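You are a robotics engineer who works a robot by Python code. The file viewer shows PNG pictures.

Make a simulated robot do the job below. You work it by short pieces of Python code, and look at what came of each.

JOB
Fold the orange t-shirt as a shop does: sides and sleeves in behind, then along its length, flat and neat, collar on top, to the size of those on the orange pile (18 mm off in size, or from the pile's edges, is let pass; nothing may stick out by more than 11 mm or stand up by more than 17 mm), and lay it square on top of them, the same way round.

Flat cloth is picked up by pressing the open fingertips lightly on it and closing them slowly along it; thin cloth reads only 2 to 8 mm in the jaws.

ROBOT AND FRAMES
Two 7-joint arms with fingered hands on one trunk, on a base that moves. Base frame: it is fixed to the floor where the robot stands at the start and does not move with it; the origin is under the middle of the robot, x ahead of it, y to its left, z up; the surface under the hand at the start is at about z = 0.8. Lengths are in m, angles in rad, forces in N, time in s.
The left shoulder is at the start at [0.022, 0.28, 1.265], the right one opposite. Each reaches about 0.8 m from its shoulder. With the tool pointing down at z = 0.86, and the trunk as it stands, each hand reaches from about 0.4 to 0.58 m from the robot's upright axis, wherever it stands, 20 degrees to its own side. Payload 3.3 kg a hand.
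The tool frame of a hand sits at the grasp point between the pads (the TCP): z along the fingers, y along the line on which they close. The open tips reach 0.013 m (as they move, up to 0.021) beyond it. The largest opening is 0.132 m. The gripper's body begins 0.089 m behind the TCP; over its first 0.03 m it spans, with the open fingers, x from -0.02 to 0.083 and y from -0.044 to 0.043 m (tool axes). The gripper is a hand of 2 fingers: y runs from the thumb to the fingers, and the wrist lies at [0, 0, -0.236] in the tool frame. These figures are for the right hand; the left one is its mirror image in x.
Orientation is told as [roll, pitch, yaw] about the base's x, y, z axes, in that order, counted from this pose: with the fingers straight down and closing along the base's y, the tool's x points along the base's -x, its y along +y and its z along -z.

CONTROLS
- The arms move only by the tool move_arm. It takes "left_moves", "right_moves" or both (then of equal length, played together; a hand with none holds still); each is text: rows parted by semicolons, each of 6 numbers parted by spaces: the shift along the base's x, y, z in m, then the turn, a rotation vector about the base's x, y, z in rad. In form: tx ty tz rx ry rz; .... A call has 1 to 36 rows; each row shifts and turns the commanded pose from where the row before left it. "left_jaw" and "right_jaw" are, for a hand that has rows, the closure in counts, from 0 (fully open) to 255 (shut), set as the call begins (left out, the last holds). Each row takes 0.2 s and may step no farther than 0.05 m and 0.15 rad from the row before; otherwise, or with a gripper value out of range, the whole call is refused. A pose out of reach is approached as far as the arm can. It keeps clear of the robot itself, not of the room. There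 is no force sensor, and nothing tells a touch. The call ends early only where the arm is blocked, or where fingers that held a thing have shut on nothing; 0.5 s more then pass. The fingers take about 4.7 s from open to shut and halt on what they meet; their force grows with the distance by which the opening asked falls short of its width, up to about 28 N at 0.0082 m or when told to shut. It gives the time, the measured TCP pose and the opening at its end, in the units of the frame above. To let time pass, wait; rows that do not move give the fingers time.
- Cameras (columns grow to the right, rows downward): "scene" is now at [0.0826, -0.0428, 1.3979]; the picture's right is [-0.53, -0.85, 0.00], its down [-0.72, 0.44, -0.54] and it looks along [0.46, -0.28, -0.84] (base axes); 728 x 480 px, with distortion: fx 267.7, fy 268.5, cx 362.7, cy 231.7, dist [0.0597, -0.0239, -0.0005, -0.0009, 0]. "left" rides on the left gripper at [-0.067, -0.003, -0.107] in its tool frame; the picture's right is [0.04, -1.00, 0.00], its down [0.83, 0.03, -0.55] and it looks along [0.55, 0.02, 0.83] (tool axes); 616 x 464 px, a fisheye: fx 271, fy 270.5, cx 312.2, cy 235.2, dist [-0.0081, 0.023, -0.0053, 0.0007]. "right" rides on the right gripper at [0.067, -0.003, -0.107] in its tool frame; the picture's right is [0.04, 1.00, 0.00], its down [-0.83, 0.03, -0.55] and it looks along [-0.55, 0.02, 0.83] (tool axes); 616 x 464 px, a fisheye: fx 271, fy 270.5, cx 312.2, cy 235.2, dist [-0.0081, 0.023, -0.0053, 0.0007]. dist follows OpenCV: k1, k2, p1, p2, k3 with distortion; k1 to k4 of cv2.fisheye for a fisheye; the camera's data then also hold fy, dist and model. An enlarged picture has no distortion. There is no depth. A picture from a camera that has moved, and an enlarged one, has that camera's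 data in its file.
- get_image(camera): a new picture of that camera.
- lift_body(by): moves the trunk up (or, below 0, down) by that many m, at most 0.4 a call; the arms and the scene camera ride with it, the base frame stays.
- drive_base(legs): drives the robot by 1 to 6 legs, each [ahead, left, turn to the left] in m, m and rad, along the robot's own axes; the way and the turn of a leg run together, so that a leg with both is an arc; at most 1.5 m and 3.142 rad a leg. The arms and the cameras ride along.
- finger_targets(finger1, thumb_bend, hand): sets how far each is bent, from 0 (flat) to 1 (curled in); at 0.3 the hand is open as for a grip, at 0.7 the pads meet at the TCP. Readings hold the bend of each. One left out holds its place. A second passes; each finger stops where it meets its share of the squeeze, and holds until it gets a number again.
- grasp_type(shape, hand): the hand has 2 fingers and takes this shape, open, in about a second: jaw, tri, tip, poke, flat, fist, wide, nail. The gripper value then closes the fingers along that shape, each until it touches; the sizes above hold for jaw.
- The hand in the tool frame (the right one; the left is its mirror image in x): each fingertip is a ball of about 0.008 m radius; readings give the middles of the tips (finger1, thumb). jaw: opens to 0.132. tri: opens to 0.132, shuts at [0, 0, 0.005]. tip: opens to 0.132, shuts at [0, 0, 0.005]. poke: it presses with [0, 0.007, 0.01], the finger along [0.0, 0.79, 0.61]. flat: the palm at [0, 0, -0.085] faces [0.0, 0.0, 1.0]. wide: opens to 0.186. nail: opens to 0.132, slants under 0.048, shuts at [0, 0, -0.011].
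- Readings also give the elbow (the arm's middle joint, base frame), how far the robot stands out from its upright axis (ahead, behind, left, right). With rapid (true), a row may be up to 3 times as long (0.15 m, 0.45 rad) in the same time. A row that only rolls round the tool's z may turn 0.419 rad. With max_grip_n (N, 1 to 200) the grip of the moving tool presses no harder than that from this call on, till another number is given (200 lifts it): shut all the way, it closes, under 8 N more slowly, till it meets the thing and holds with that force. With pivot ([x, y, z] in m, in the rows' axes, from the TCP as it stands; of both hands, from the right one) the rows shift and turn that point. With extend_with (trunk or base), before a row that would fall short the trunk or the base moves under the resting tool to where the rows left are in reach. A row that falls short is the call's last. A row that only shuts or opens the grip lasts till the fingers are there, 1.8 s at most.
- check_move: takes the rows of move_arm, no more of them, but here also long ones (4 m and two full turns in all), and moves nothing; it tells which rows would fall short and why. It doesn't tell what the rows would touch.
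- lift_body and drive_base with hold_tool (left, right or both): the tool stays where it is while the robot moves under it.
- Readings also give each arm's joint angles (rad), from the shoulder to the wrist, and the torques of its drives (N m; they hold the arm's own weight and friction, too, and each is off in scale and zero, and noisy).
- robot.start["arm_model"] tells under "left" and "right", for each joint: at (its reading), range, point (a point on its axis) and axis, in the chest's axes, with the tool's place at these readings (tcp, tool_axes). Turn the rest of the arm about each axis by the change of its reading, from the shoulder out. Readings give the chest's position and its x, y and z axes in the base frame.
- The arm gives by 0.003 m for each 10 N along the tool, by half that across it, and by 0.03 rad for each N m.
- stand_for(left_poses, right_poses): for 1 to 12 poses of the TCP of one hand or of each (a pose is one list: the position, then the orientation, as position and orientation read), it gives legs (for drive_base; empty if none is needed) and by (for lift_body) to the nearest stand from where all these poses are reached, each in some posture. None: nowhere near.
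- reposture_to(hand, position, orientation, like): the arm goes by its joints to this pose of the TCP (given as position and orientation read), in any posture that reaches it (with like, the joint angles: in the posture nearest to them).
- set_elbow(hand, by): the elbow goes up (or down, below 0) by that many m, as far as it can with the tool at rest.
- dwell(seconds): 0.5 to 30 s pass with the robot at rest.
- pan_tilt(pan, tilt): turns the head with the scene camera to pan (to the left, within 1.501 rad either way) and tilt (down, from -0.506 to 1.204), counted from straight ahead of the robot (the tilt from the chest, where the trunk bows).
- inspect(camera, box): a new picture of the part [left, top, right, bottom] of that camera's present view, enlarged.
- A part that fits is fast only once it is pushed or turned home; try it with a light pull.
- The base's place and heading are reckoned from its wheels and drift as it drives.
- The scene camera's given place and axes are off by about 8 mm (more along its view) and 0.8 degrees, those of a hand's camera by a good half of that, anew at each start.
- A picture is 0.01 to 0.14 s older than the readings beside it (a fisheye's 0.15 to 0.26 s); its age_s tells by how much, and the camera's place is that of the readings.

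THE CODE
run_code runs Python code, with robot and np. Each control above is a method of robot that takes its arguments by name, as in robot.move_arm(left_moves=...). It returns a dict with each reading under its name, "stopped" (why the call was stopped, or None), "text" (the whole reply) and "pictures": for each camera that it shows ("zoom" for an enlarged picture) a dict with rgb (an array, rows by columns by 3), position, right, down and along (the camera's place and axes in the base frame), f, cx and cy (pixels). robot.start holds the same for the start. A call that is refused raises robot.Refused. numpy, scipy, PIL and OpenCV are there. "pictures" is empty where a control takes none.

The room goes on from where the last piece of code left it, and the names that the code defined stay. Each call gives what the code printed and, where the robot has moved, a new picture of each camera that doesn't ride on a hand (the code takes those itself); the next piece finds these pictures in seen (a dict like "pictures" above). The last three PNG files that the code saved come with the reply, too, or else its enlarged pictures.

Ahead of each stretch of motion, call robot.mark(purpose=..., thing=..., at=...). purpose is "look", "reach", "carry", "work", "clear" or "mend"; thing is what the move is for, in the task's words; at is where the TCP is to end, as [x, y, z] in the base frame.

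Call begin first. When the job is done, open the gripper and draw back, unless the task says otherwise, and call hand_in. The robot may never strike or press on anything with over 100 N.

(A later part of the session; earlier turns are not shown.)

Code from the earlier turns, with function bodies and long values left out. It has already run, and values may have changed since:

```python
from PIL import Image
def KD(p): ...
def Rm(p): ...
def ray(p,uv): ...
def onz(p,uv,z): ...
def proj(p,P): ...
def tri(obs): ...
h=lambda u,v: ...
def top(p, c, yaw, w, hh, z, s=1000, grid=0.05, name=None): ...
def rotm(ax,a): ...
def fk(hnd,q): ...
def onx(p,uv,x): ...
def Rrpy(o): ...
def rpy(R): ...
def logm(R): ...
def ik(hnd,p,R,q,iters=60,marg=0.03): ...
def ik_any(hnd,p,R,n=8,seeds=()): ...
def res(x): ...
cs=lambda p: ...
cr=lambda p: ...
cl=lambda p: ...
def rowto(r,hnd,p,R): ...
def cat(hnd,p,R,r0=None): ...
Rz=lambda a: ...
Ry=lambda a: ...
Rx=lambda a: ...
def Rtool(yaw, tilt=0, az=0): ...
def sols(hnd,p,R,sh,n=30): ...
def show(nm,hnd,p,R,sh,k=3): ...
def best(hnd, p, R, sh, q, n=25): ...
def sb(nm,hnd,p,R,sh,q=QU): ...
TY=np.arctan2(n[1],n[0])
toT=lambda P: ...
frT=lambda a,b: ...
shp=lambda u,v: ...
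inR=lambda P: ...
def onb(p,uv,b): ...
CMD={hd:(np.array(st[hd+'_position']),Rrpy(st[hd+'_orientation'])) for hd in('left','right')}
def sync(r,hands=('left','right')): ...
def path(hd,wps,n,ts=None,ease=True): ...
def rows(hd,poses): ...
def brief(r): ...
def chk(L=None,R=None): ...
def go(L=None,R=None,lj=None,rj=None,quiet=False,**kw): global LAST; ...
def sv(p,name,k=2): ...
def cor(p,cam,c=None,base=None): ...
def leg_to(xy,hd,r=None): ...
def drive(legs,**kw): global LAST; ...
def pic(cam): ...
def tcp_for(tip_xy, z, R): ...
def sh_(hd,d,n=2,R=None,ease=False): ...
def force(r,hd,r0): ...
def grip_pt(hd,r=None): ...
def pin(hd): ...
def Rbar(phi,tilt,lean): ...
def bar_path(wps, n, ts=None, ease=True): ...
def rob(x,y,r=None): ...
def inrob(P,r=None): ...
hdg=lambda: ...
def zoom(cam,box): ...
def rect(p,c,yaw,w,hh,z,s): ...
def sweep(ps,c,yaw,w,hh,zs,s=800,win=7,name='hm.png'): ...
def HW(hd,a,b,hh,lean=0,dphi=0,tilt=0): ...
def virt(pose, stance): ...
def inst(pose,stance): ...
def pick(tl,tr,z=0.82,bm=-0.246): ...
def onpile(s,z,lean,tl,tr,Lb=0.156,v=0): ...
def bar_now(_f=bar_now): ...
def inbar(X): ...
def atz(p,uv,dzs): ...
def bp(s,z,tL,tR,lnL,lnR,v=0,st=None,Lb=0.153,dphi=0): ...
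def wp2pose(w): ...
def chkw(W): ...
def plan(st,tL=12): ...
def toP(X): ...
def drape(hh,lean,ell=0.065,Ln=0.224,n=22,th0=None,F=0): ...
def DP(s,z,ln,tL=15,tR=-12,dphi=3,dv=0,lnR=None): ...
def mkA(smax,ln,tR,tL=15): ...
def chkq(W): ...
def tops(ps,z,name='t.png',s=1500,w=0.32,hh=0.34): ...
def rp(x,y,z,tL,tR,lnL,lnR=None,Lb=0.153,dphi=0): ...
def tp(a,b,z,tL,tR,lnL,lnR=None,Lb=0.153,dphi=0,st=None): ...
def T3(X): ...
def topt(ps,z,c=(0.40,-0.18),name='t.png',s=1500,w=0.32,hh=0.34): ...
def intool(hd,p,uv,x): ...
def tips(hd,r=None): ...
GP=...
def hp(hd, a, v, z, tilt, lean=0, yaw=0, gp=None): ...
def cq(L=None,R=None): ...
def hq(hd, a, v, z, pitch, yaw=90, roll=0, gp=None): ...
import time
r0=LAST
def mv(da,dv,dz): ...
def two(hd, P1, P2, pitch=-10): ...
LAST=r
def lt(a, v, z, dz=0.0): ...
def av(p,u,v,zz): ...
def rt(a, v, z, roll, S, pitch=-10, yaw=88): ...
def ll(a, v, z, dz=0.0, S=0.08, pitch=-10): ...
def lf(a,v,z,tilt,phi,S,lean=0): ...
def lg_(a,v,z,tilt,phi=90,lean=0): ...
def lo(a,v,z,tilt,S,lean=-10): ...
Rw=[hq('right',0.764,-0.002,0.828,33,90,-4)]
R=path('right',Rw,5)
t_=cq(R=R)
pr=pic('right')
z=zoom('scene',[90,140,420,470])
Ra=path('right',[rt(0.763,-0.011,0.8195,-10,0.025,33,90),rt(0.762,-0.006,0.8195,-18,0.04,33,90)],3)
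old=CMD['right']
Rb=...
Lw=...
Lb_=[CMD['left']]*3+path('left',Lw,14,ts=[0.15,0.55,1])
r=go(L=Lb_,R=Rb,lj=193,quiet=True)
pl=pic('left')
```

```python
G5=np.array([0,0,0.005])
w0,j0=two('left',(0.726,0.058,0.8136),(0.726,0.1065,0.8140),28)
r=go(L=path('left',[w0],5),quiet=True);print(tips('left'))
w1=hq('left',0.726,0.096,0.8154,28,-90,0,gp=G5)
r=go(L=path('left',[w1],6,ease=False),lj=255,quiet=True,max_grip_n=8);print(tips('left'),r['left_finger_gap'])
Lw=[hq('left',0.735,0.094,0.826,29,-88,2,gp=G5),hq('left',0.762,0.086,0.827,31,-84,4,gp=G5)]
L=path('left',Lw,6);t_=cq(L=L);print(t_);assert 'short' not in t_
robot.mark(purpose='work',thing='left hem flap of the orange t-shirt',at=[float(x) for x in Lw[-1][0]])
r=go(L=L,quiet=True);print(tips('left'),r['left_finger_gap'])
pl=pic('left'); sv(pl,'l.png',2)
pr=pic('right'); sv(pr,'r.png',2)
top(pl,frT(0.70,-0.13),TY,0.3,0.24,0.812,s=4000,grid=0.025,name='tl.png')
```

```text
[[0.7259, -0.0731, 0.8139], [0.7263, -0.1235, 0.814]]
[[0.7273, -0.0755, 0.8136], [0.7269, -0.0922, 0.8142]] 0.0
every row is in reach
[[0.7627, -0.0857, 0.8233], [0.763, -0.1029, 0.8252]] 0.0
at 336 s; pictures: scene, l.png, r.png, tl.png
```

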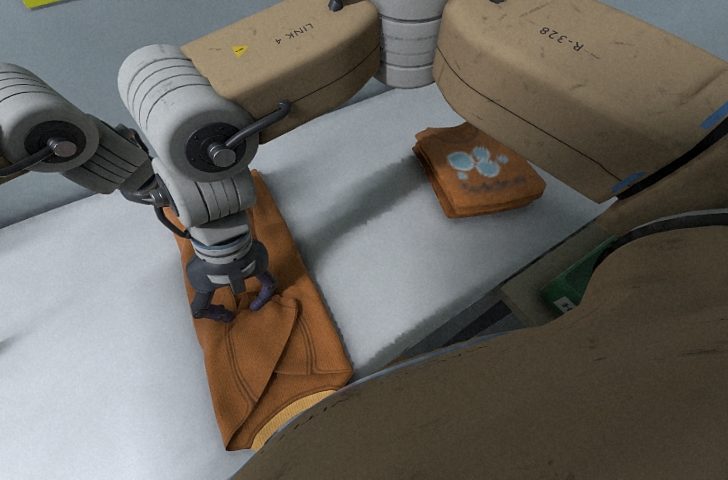

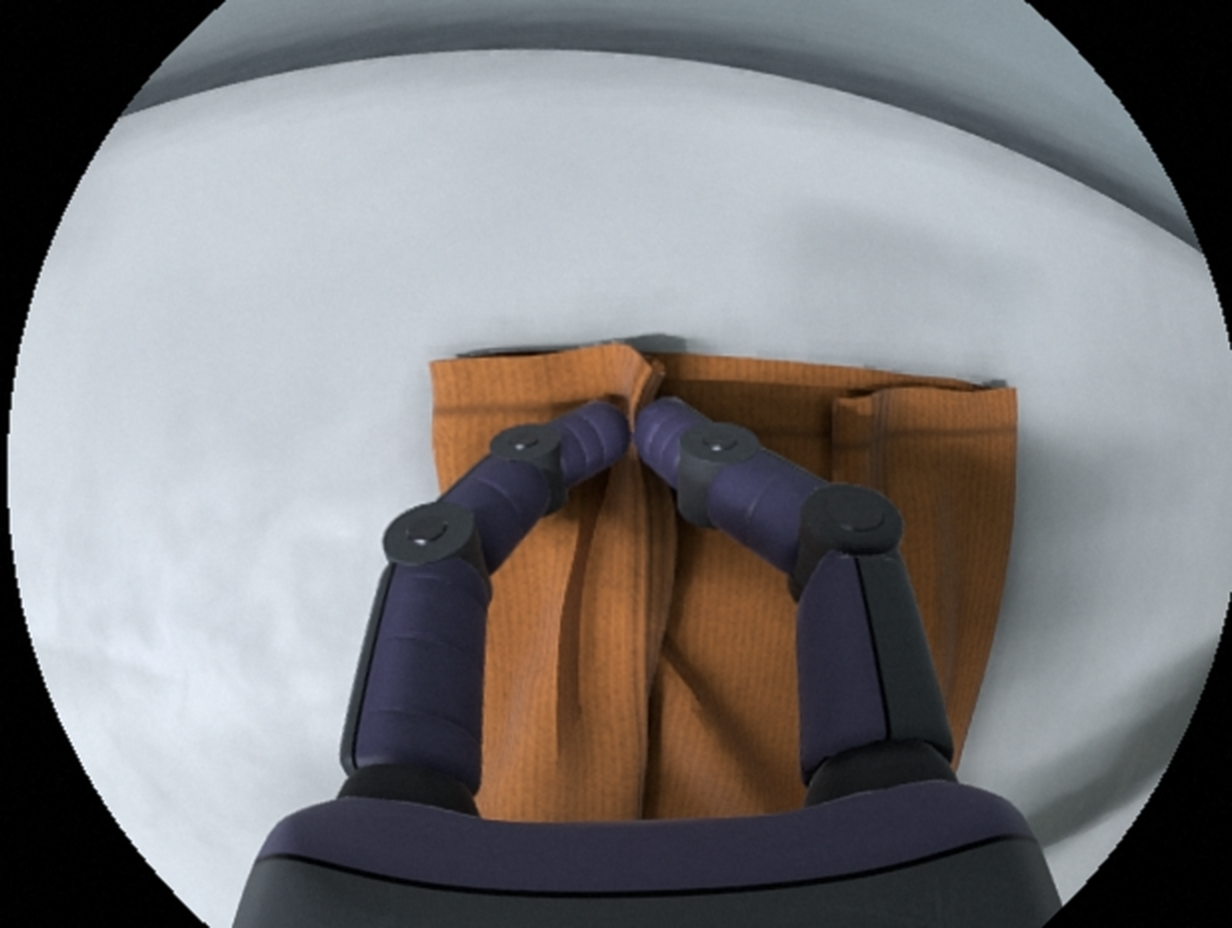

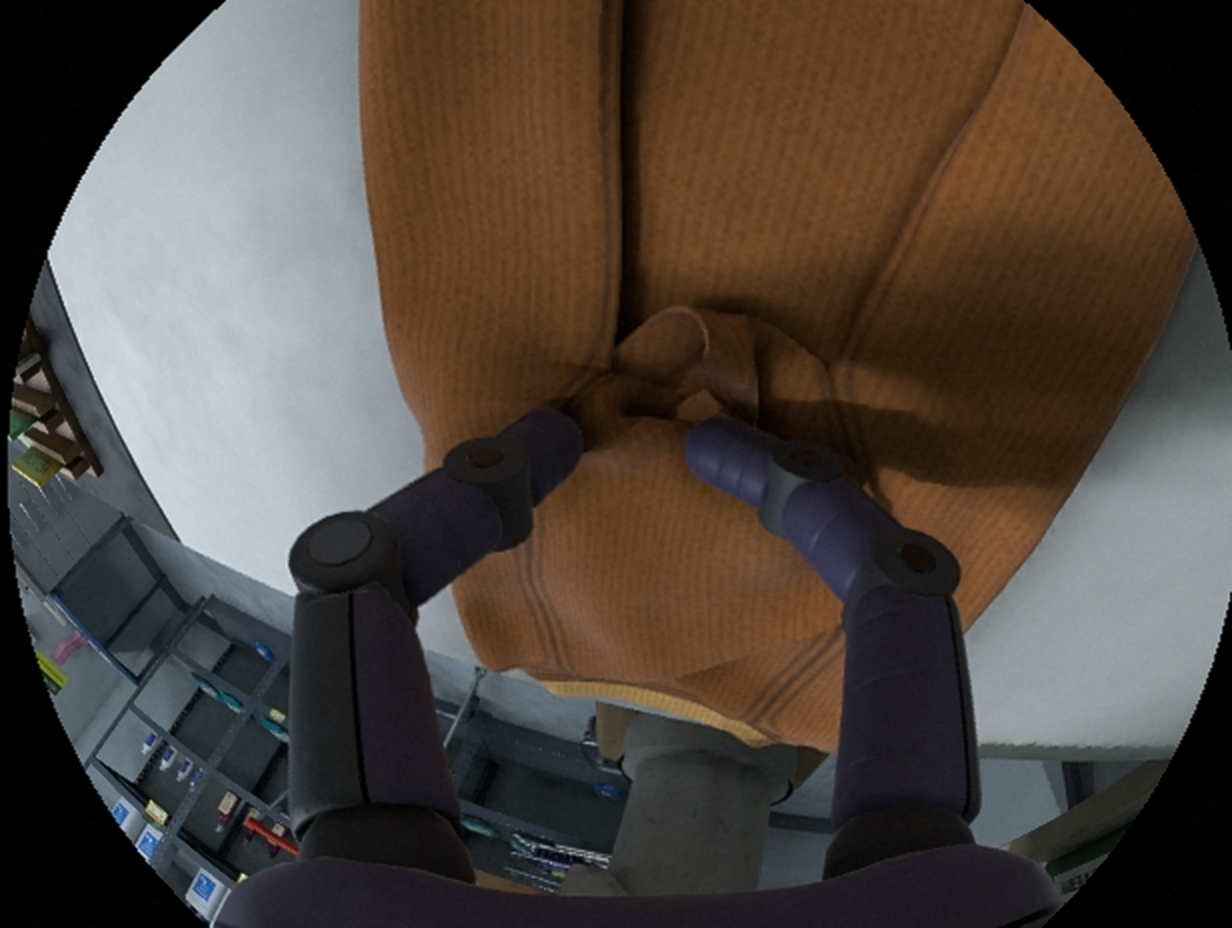

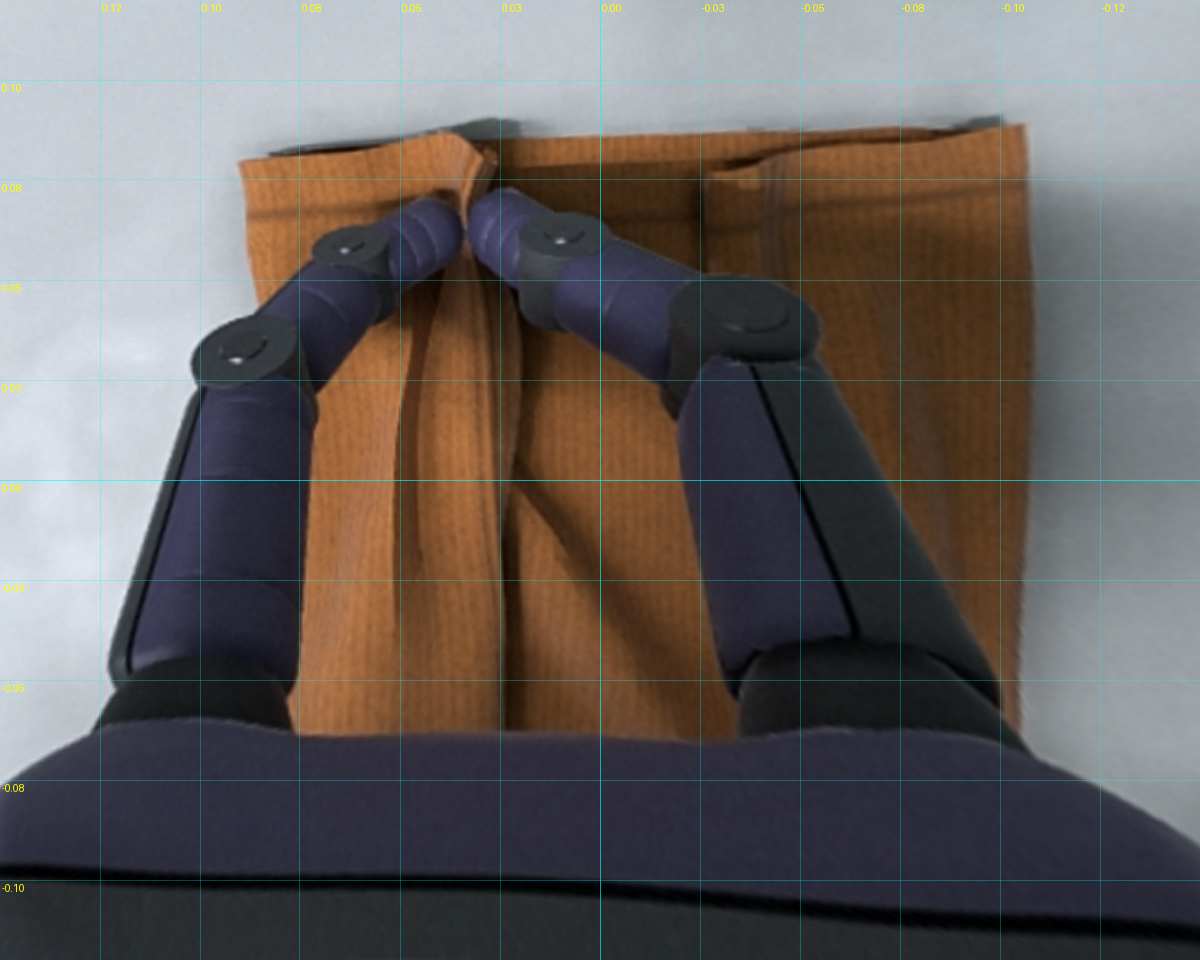

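```python
def lo2(a,v,z,roll,S,pitch=31):
    p_,Rr=hq('left',a,v,z,pitch,-90,roll,gp=G5);return (p_-Rr@np.array([0,S/2,0]),Rr)
print(T3(lo2(0.7627,0.0943,0.8243,4,0.017)[0]),T3(CMD['left'][0]))
La=path('left',[lo2(0.761,0.094,0.8195,10,0.025),lo2(0.76,0.089,0.8195,18,0.04)],3)
old=CMD['left'];CMD['left']=La[-1]
GP['left']=G5.copy();GP['right']=G5.copy()
Lw=[lo2(0.758,0.068,0.8205,22,0.04),lo2(0.752,0.064,0.852,22,0.04),hp('left',0.715,0.11,0.88,22,15,-45),hp('left',0.70,0.125,0.87,24,3,0)]
Lb_=path('left',Lw,18,ts=[0.14,0.3,0.65,1]);CMD['left']=old
Rw=[rt(0.482,0.04,0.85,-15,0.04,-6,90),hp('right',0.58,-0.03,0.885,-22,0,48),hp('right',0.70,-0.04,0.87,-28,3,0)]
Rb=path('right',Rw,18,ts=[0.15,0.55,1])
print(cq(L=La+Lb_,R=[CMD['right']]*3+Rb))
for w in (Lw[2],Rw[1]):print(np.round(Rz(-TY)@w[1],2))
```

```text
[ 0.7601 -0.0939  0.8292] [ 0.7594 -0.0937  0.8313]
every row is in reach
[[-0.72 -0.68 -0.1 ]
 [-0.59  0.68 -0.43]
 [ 0.36 -0.26 -0.9 ]]
[[ 0.69 -0.67 -0.28]
 [-0.62 -0.74  0.25]
 [-0.37  0.   -0.93]]
at 336 s; pictures: scene
```

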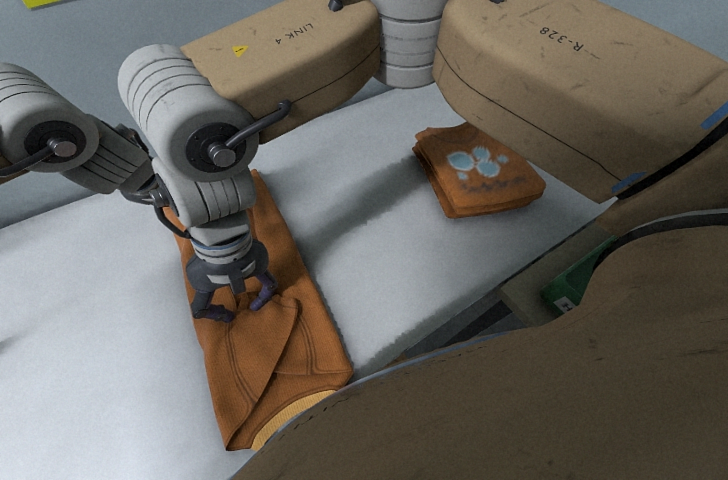

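```python
print(cq(L=La+Lb_+[hp('left',0.714,0.122,0.812,24,0,0)],R=[CMD['right']]*3+Rb+[hp('right',0.718,-0.038,0.812,-28,0,0)]))
r=go(L=La,lj=210,quiet=True);print(tips('left'),r['left_finger_gap'])
assert r['left_finger_gap']>0.015
r=go(L=Lb_[:5],R=Rb[:5],quiet=True)
robot.mark(purpose='reach',thing='hem corners of the orange t-shirt',at=[float(x) for x in Lw[-1][0]])
r=go(L=Lb_[5:],R=Rb[5:],lj=152,rj=152,quiet=True);print(r['stopped'],tips('left'),tips('right'))
z=zoom('scene',[90,140,420,470]); sv(z,'z.png',2)
top(z,frT(0.53,-0.13),TY,0.4,0.56,0.808,s=2000,grid=0.05,name='t.png')
pl=pic('left');pr=pic('right')
Image.fromarray(np.hstack([pl['rgb'],pr['rgb']])).resize((1848,696)).save('lr.png')
```

```text
every row is in reach
[[0.7605, -0.0902, 0.8182], [0.7601, -0.1284, 0.8308]] 0.024
Traceback (most recent call last):
  File "code191", line 6, in <module>
    r=go(L=Lb_[5:],R=Rb[5:],lj=152,rj=152,quiet=True);print(r['stopped'],tips('left'),tips('right'))
  File "code21", line 44, in go
    r=robot.move_arm(**kw);LAST=r
Refused: row 2 steps farther than a row can; nothing moved
at 339 s; pictures: scene
```

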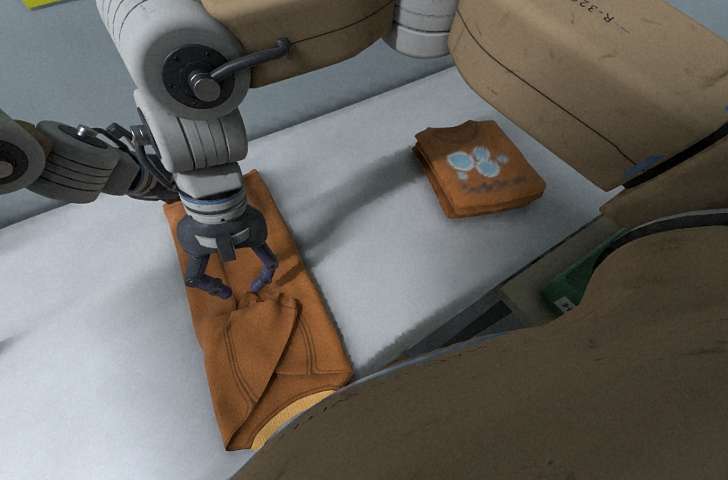

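```python
print(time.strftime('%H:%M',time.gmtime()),tips('left'),tips('right'))
print(np.round(CMD['left'][0]-LAST['left_position'],4),np.round(CMD['right'][0]-LAST['right_position'],4))
def maxstep(hd,P):
    p,R_=CMD[hd];m=[0,0]
    for q,S_ in P:
        m=[max(m[0],np.linalg.norm(q-p)),max(m[1],np.linalg.norm(logm(S_@R_.T)))];p,R_=q,S_
    return np.round(m,3)
Lw=[hp('left',0.72,0.105,0.878,22,15,-45),hp('left',0.70,0.125,0.87,24,3,0)]
Rw=[hp('right',0.59,-0.03,0.885,-22,0,42),hp('right',0.70,-0.04,0.87,-28,3,0)]
L=path('left',Lw,15);R=path('right',Rw,15)
print(maxstep('left',L),maxstep('right',R));t_=cq(L=L,R=R);print(t_)
assert 'short' not in t_ and maxstep('left',L)[1]<0.148 and maxstep('right',R)[1]<0.148
robot.mark(purpose='reach',thing='hem corners of the orange t-shirt',at=[float(x) for x in Lw[-1][0]])
r=go(L=L,R=R,lj=152,rj=152,quiet=True);print(r['stopped'],tips('left'),tips('right'))
z=zoom('scene',[90,140,420,470]); sv(z,'z.png',2)
top(z,frT(0.53,-0.13),TY,0.4,0.56,0.808,s=2000,grid=0.05,name='t.png')
pl=pic('left');pr=pic('right')
Image.fromarray(np.hstack([pl['rgb'],pr['rgb']])).resize((1848,696)).save('lr.png')
```

```text
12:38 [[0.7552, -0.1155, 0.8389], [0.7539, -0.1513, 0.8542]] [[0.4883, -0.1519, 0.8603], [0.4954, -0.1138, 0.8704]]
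[-0.0009 -0.0004  0.0005] [ 0.     -0.0001 -0.0001]
[0.012 0.16 ] [0.019 0.119]
every row is in reach
Traceback (most recent call last):
  File "code192", line 12, in <module>
    assert 'short' not in t_ and maxstep('left',L)[1]<0.148 and maxstep('right',R)[1]<0.148
           ^^^^^^^^^^^^^^^^^^^^^^^^^^^^^^^^^^^^^^^^^^^^^^^^^^^^^^^^^^^^^^^^^^^^^^^^^^^^^^^^
AssertionError
at 339 s; pictures: scene
```

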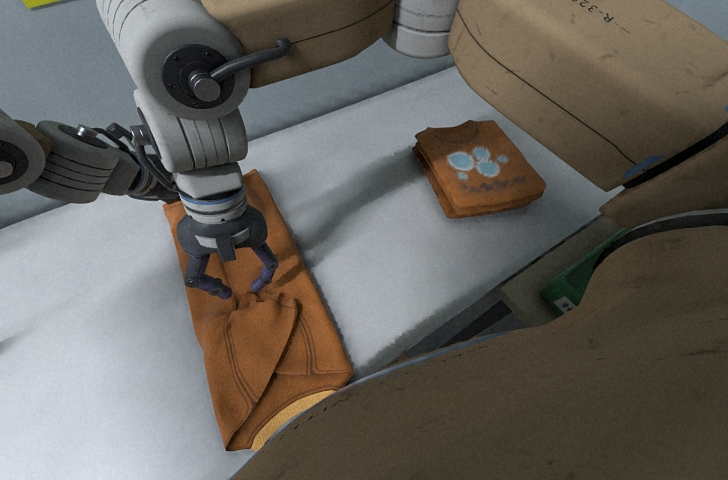

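```python
L=path('left',Lw,18);R=path('right',Rw,18)
print(maxstep('left',L),maxstep('right',R));t_=cq(L=L,R=R);print(t_)
assert 'short' not in t_ and maxstep('left',L)[1]<0.148
robot.mark(purpose='reach',thing='hem corners of the orange t-shirt',at=[float(x) for x in Lw[-1][0]])
r=go(L=L,R=R,lj=152,rj=152,quiet=True);print(r['stopped'],tips('left'),tips('right'))
z=zoom('scene',[90,140,420,470]); sv(z,'z.png',2)
top(z,frT(0.53,-0.13),TY,0.4,0.56,0.808,s=2000,grid=0.05,name='t.png')
pl=pic('left');pr=pic('right')
Image.fromarray(np.hstack([pl['rgb'],pr['rgb']])).resize((1848,696)).save('lr.png')
```

```text
[0.01  0.135] [0.016 0.1  ]
every row is in reach
None [[0.6662, -0.0552, 0.8687], [0.7363, -0.0563, 0.8703]] [[0.6663, -0.2202, 0.8682], [0.7353, -0.2197, 0.8712]]
at 344 s; pictures: scene, z.png, t.png, lr.png
```

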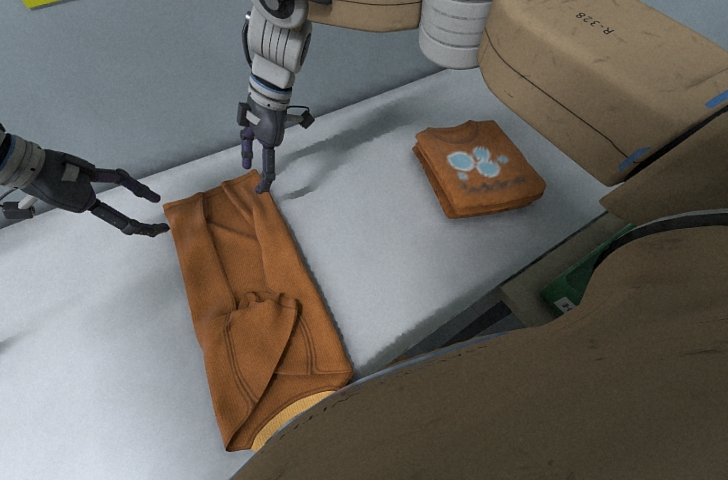

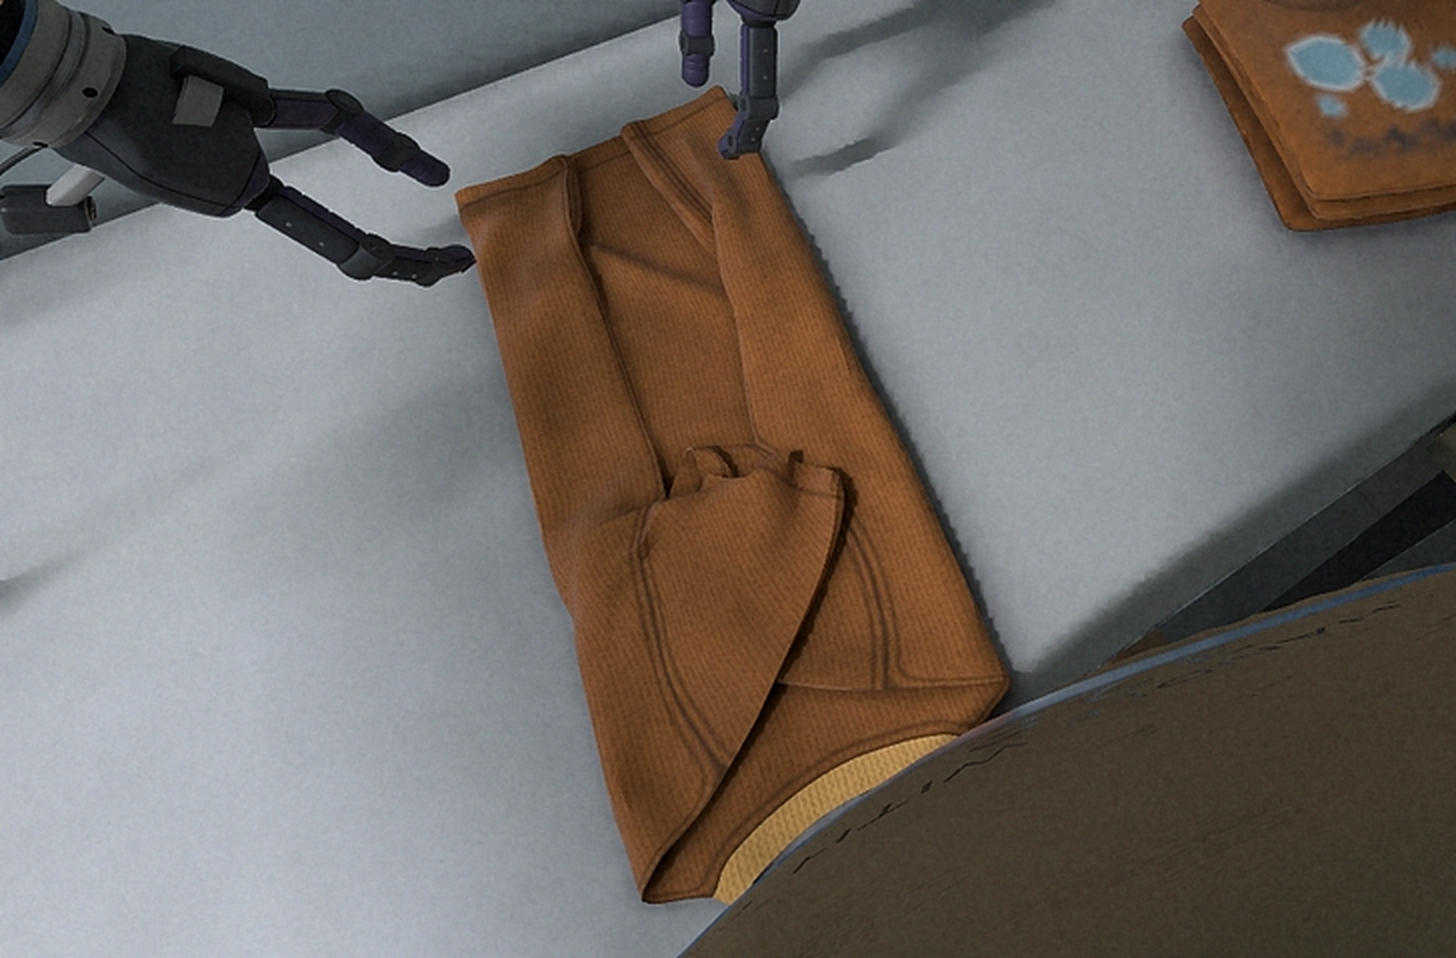

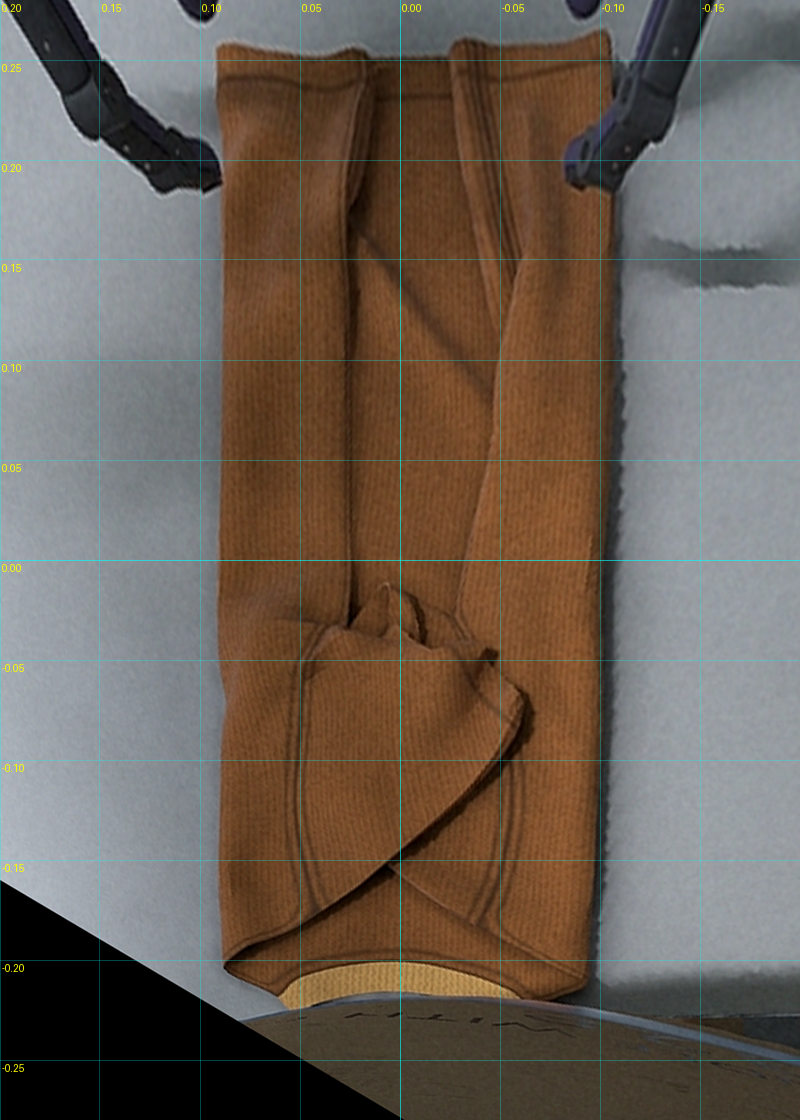

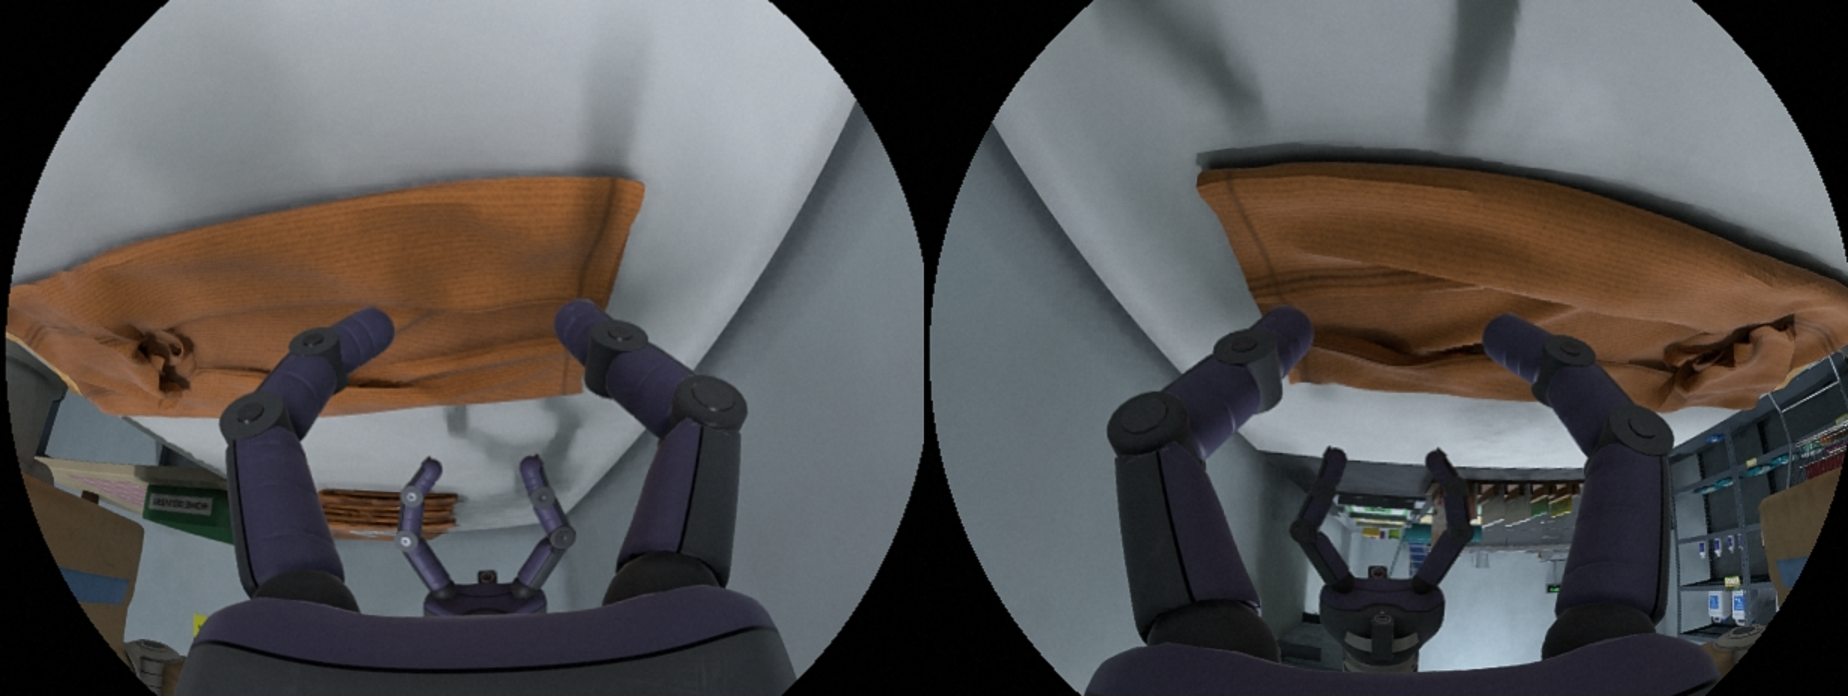

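```python
zs=zoom('scene',[215,275,305,335]); sv(zs,'zs.png',2)
I1=top(pl,frT(0.74,-0.06),TY,0.14,0.14,0.81,s=5000,grid=0.02);I2=top(pr,frT(0.74,-0.22),TY,0.14,0.14,0.81,s=5000,grid=0.02)
Image.fromarray(np.hstack([np.array(I1),np.array(I2)])).save('hem.png')
a_=pl['rgb'][190:290,50:170];b_=pr['rgb'][190:290,470:590]
Image.fromarray(np.hstack([a_,b_])).resize((1680,700),Image.BICUBIC).save('lump.png')
```

```text
at 344 s; pictures: zs.png, hem.png, lump.png
```

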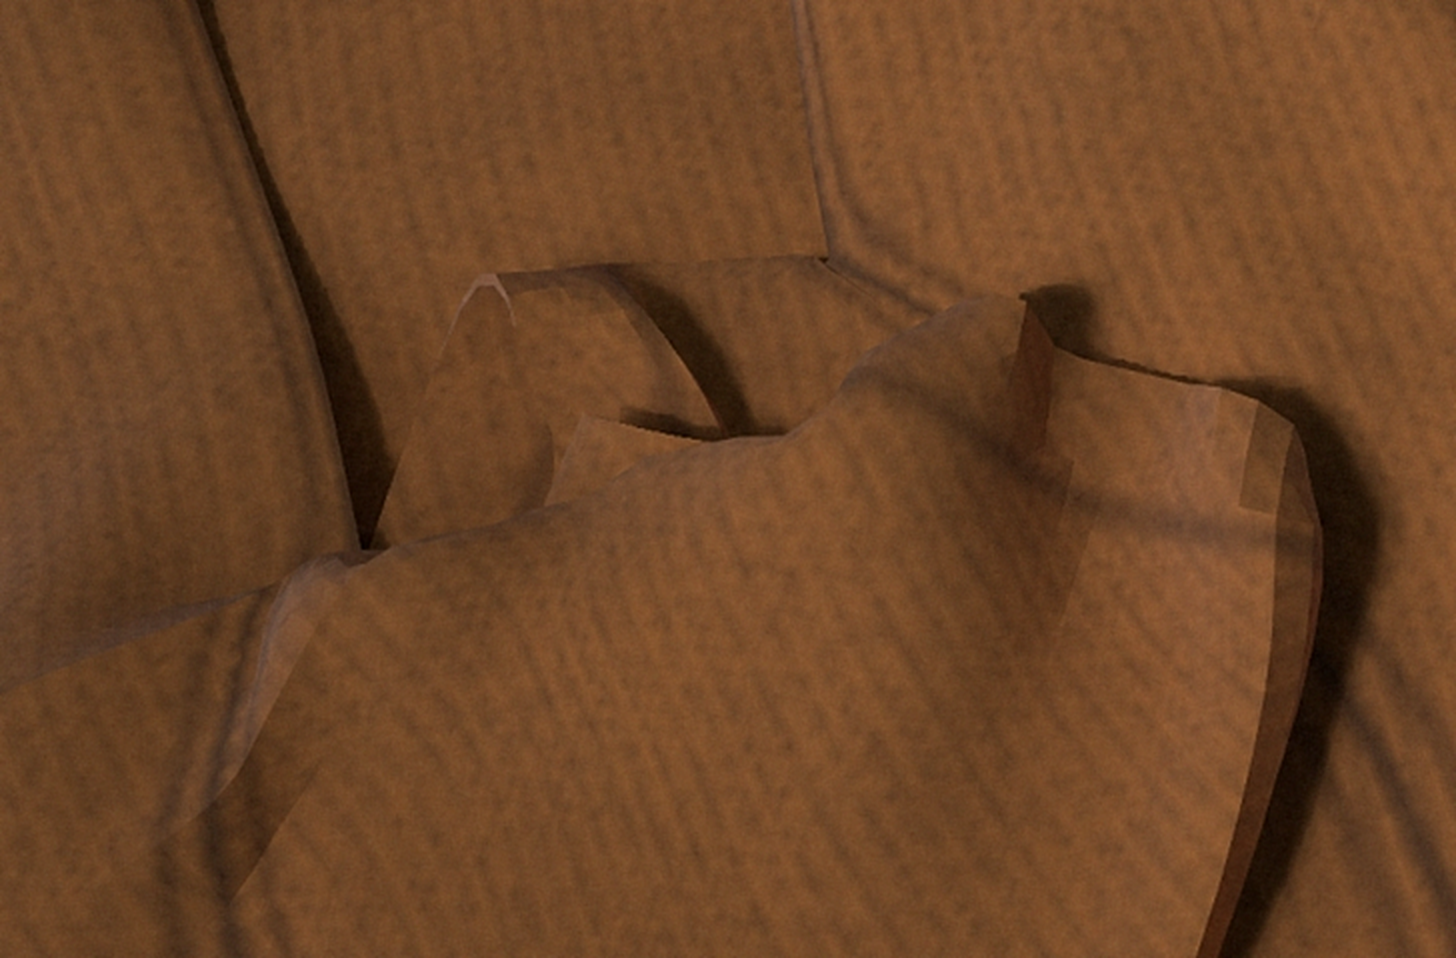

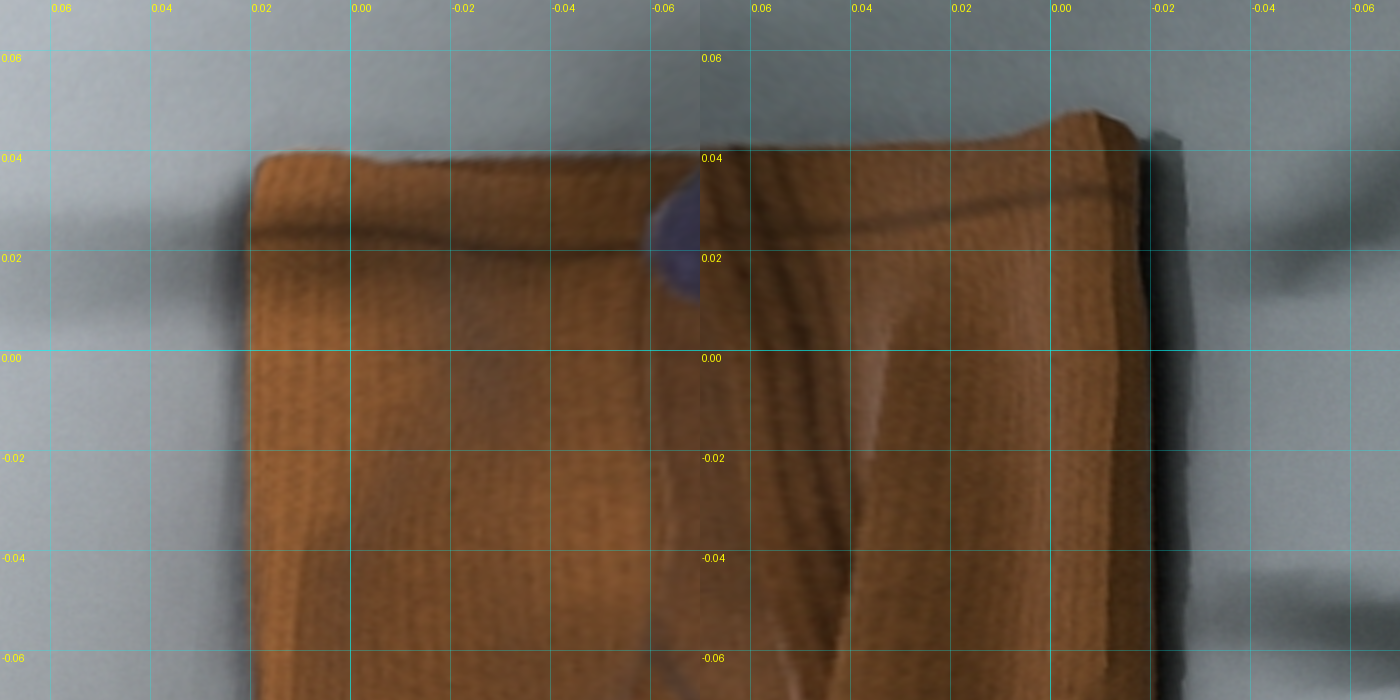

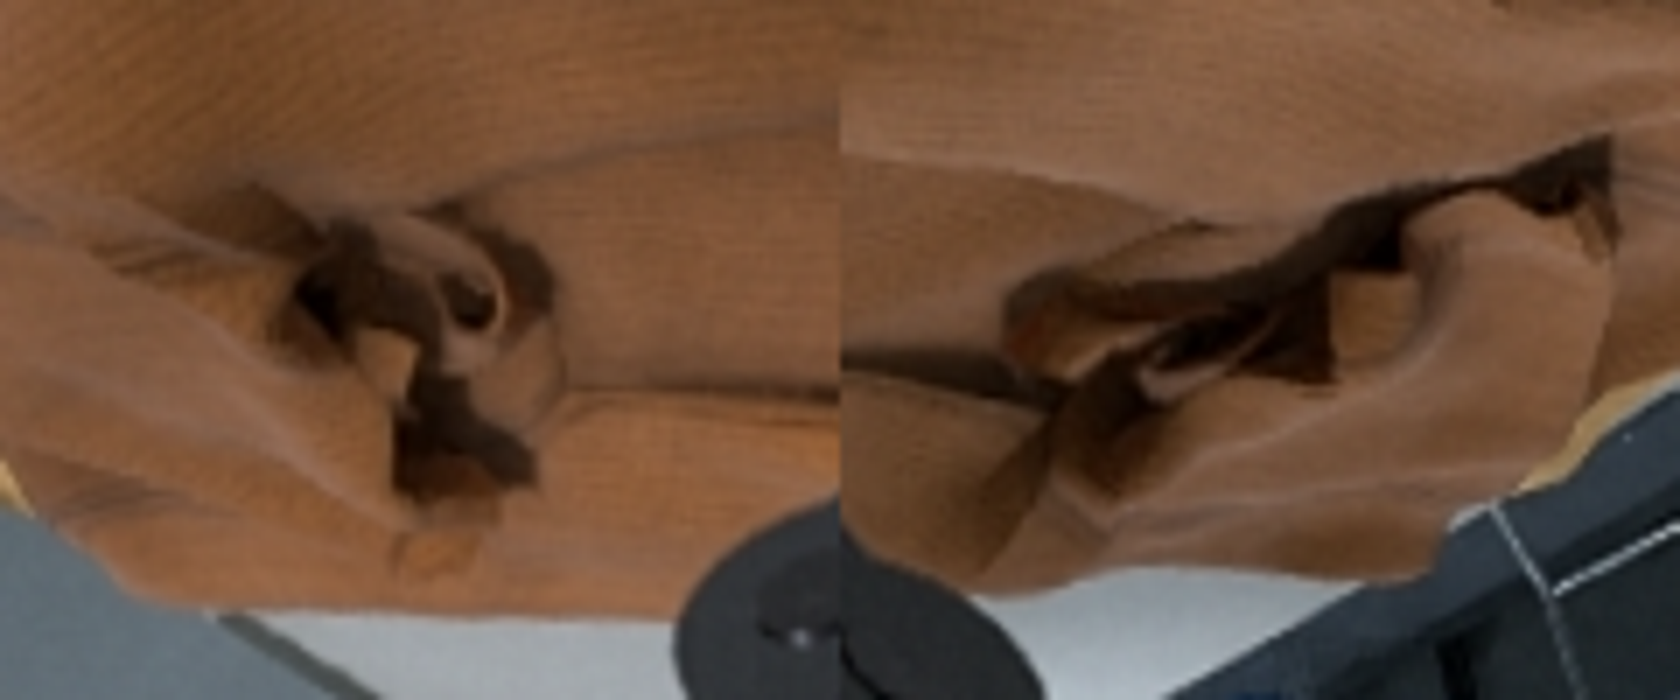

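```python
def LP(u,v): return (50+(u+0.5)/7-0.5,190+(v+0.5)/7-0.5)
def RP(u,v): return (470+(u-840+0.5)/7-0.5,190+(v+0.5)/7-0.5)
obs={'R cuff corner':[(zs,h(487,278)),(pl,LP(503,295))],'L cuff corner':[(zs,h(583,418)),(pl,LP(418,345))],'L sleeve ridge':[(zs,h(650,475)),(pl,LP(290,455))],'L ridge via right':[(zs,h(600,510)),(pr,RP(1200,500))],'L armpit':[(zs,h(362,548)),(pl,LP(320,235))],'R armpit':[(zs,h(826,260)),(pr,RP(1195,222))]}
for k,o in obs.items():
    X,e=tri(o);t_=T3(X);print(k,round(t_[0],4),round(t_[1]+0.18,4),round(t_[2],4),e)
```

```text
R cuff corner 0.5136 0.0552 0.8149 [0.0005, 0.0005]
L cuff corner 0.4928 0.0502 0.8177 [0.0002, 0.0002]
L sleeve ridge 0.4729 0.0461 0.8347 [0.0037, 0.0037]
L ridge via right 0.4772 0.0519 0.8349 [0.0041, 0.0041]
L armpit 0.4921 0.0747 0.8153 [0.0002, 0.0002]
R armpit 0.4996 0.0232 0.8099 [0.0009, 0.0009]
at 344 s; pictures: none, as the robot has not moved
```

```python
for ln in (0,2,4):
    print(ln,cq(L=[hp('left',0.7375,0.123,0.812,24,ln,0)],R=[hp('right',0.741,-0.041,0.812,-28,ln,0)]))
print(robot.check_move(left_moves=rows('left',[hp('left',0.7375,0.123,0.812,24,0,0)]),right_moves=rows('right',[hp('right',0.741,-0.041,0.812,-28,0,0)]))['text'])
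```

```text
0 every row is in reach
2 every row is in reach
4 every row is in reach
every row is in reach
left fingertips at the last pose, as now bent (base frame): [[0.625, -0.329, 0.811], [0.688, -0.357, 0.811]]
right fingertips at the last pose, as now bent (base frame): [[0.563, -0.481, 0.812], [0.626, -0.509, 0.812]]
at 344 s; pictures: scene
```

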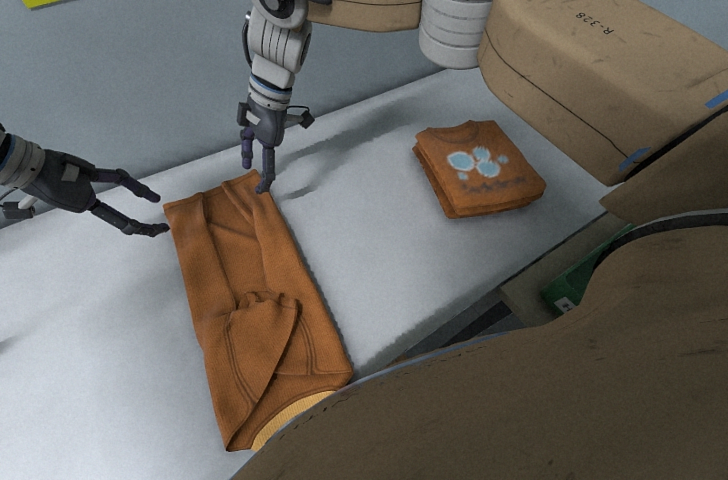

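```python
L=path('left',[hp('left',0.732,0.124,0.84,24,1,0),hp('left',0.7375,0.123,0.8118,24,0,0)],6)
R=path('right',[hp('right',0.735,-0.041,0.84,-28,1,0),hp('right',0.741,-0.041,0.8118,-28,0,0)],6)
t_=cq(L=L,R=R);print(t_);assert 'short' not in t_
ra=LAST
r=go(L=L,R=R,quiet=True);print(tips('left'),tips('right'),force(r,'left',ra),force(r,'right',ra))
pl=pic('left');pr=pic('right')
Image.fromarray(np.hstack([pl['rgb'],pr['rgb']])).resize((1848,696)).save('lr.png')
```

```text
every row is in reach
[[0.704, -0.057, 0.8132], [0.7741, -0.0582, 0.8112]] [[0.7083, -0.2208, 0.8129], [0.7774, -0.2202, 0.8123]] [-0.5833 -3.7374  1.1991] [-0.6523  4.9426 -0.4641]
at 345 s; pictures: scene, lr.png
```

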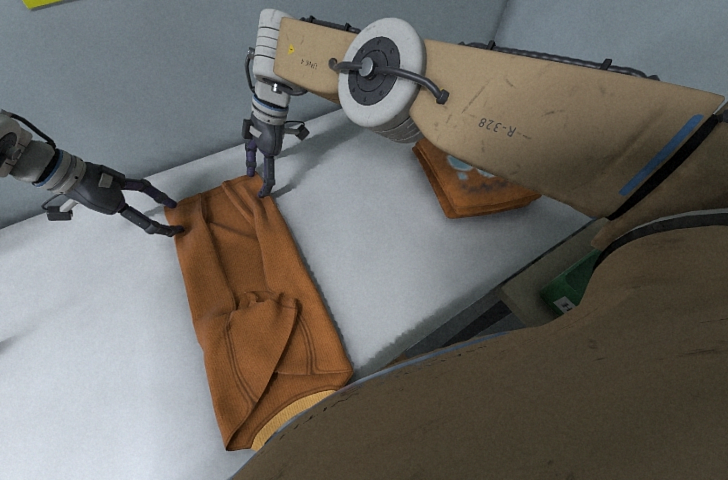

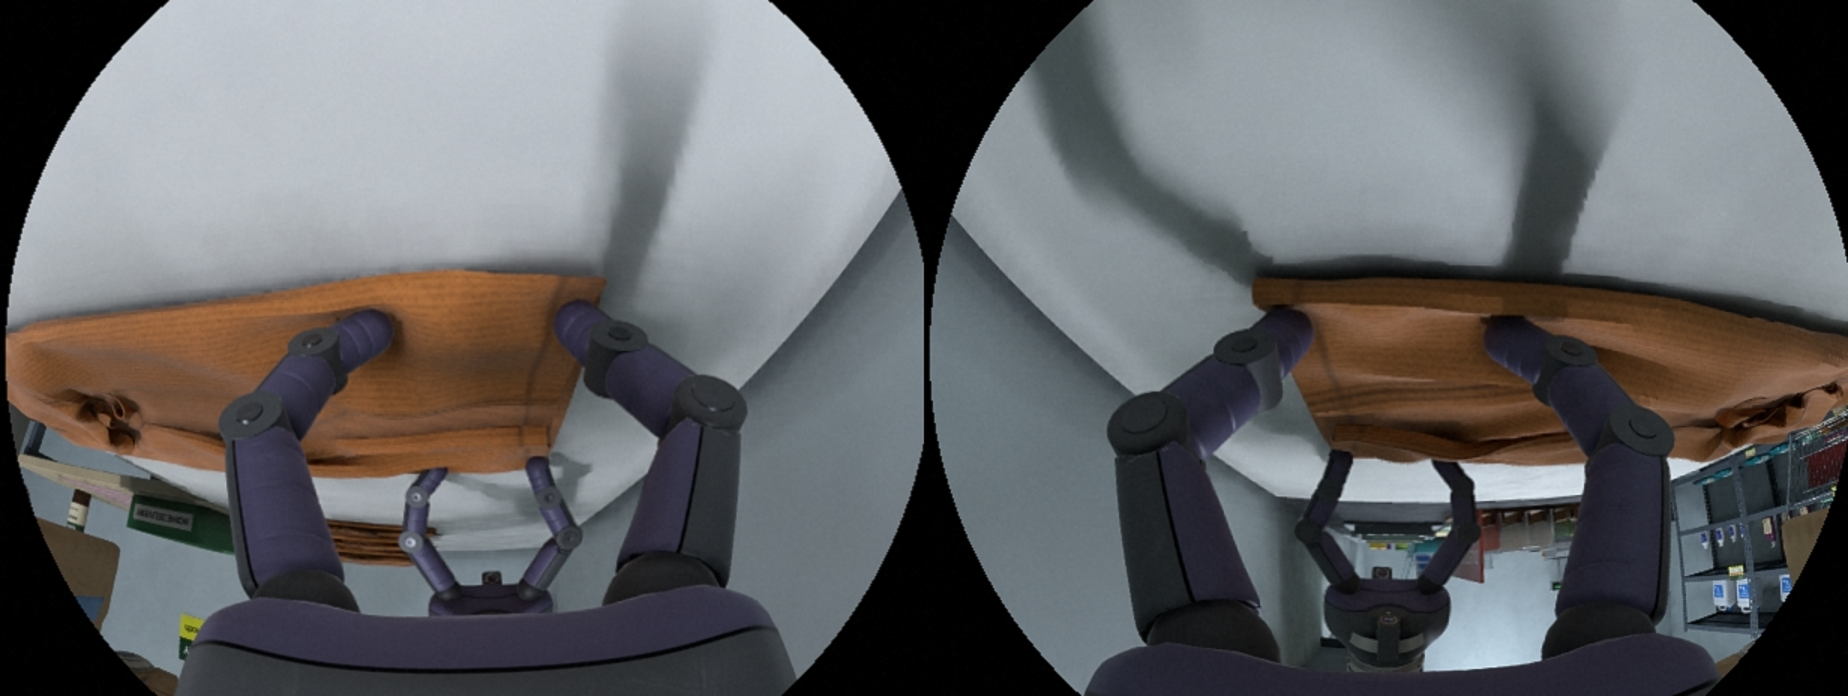

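```python
L=path('left',[hp('left',0.726,0.123,0.8113,24,0,0),hp('left',0.7145,0.123,0.8128,24,0,0)],10,ease=False)
R=path('right',[hp('right',0.7295,-0.041,0.8113,-28,0,0),hp('right',0.718,-0.041,0.8128,-28,0,0)],10,ease=False)
r=go(L=L,R=R,lj=255,rj=255,quiet=True,max_grip_n=200);print(tips('left'),tips('right'),r['left_finger_gap'],r['right_finger_gap'])
pl=pic('left');pr=pic('right')
Image.fromarray(np.hstack([pl['rgb'],pr['rgb']])).resize((1848,696)).save('lr.png')
```

```text
[[0.6971, -0.0564, 0.8131], [0.7191, -0.0565, 0.8134]] [[0.7068, -0.2196, 0.813], [0.7291, -0.2204, 0.8124]] 0.0056 0.0
at 348 s; pictures: scene, lr.png
```

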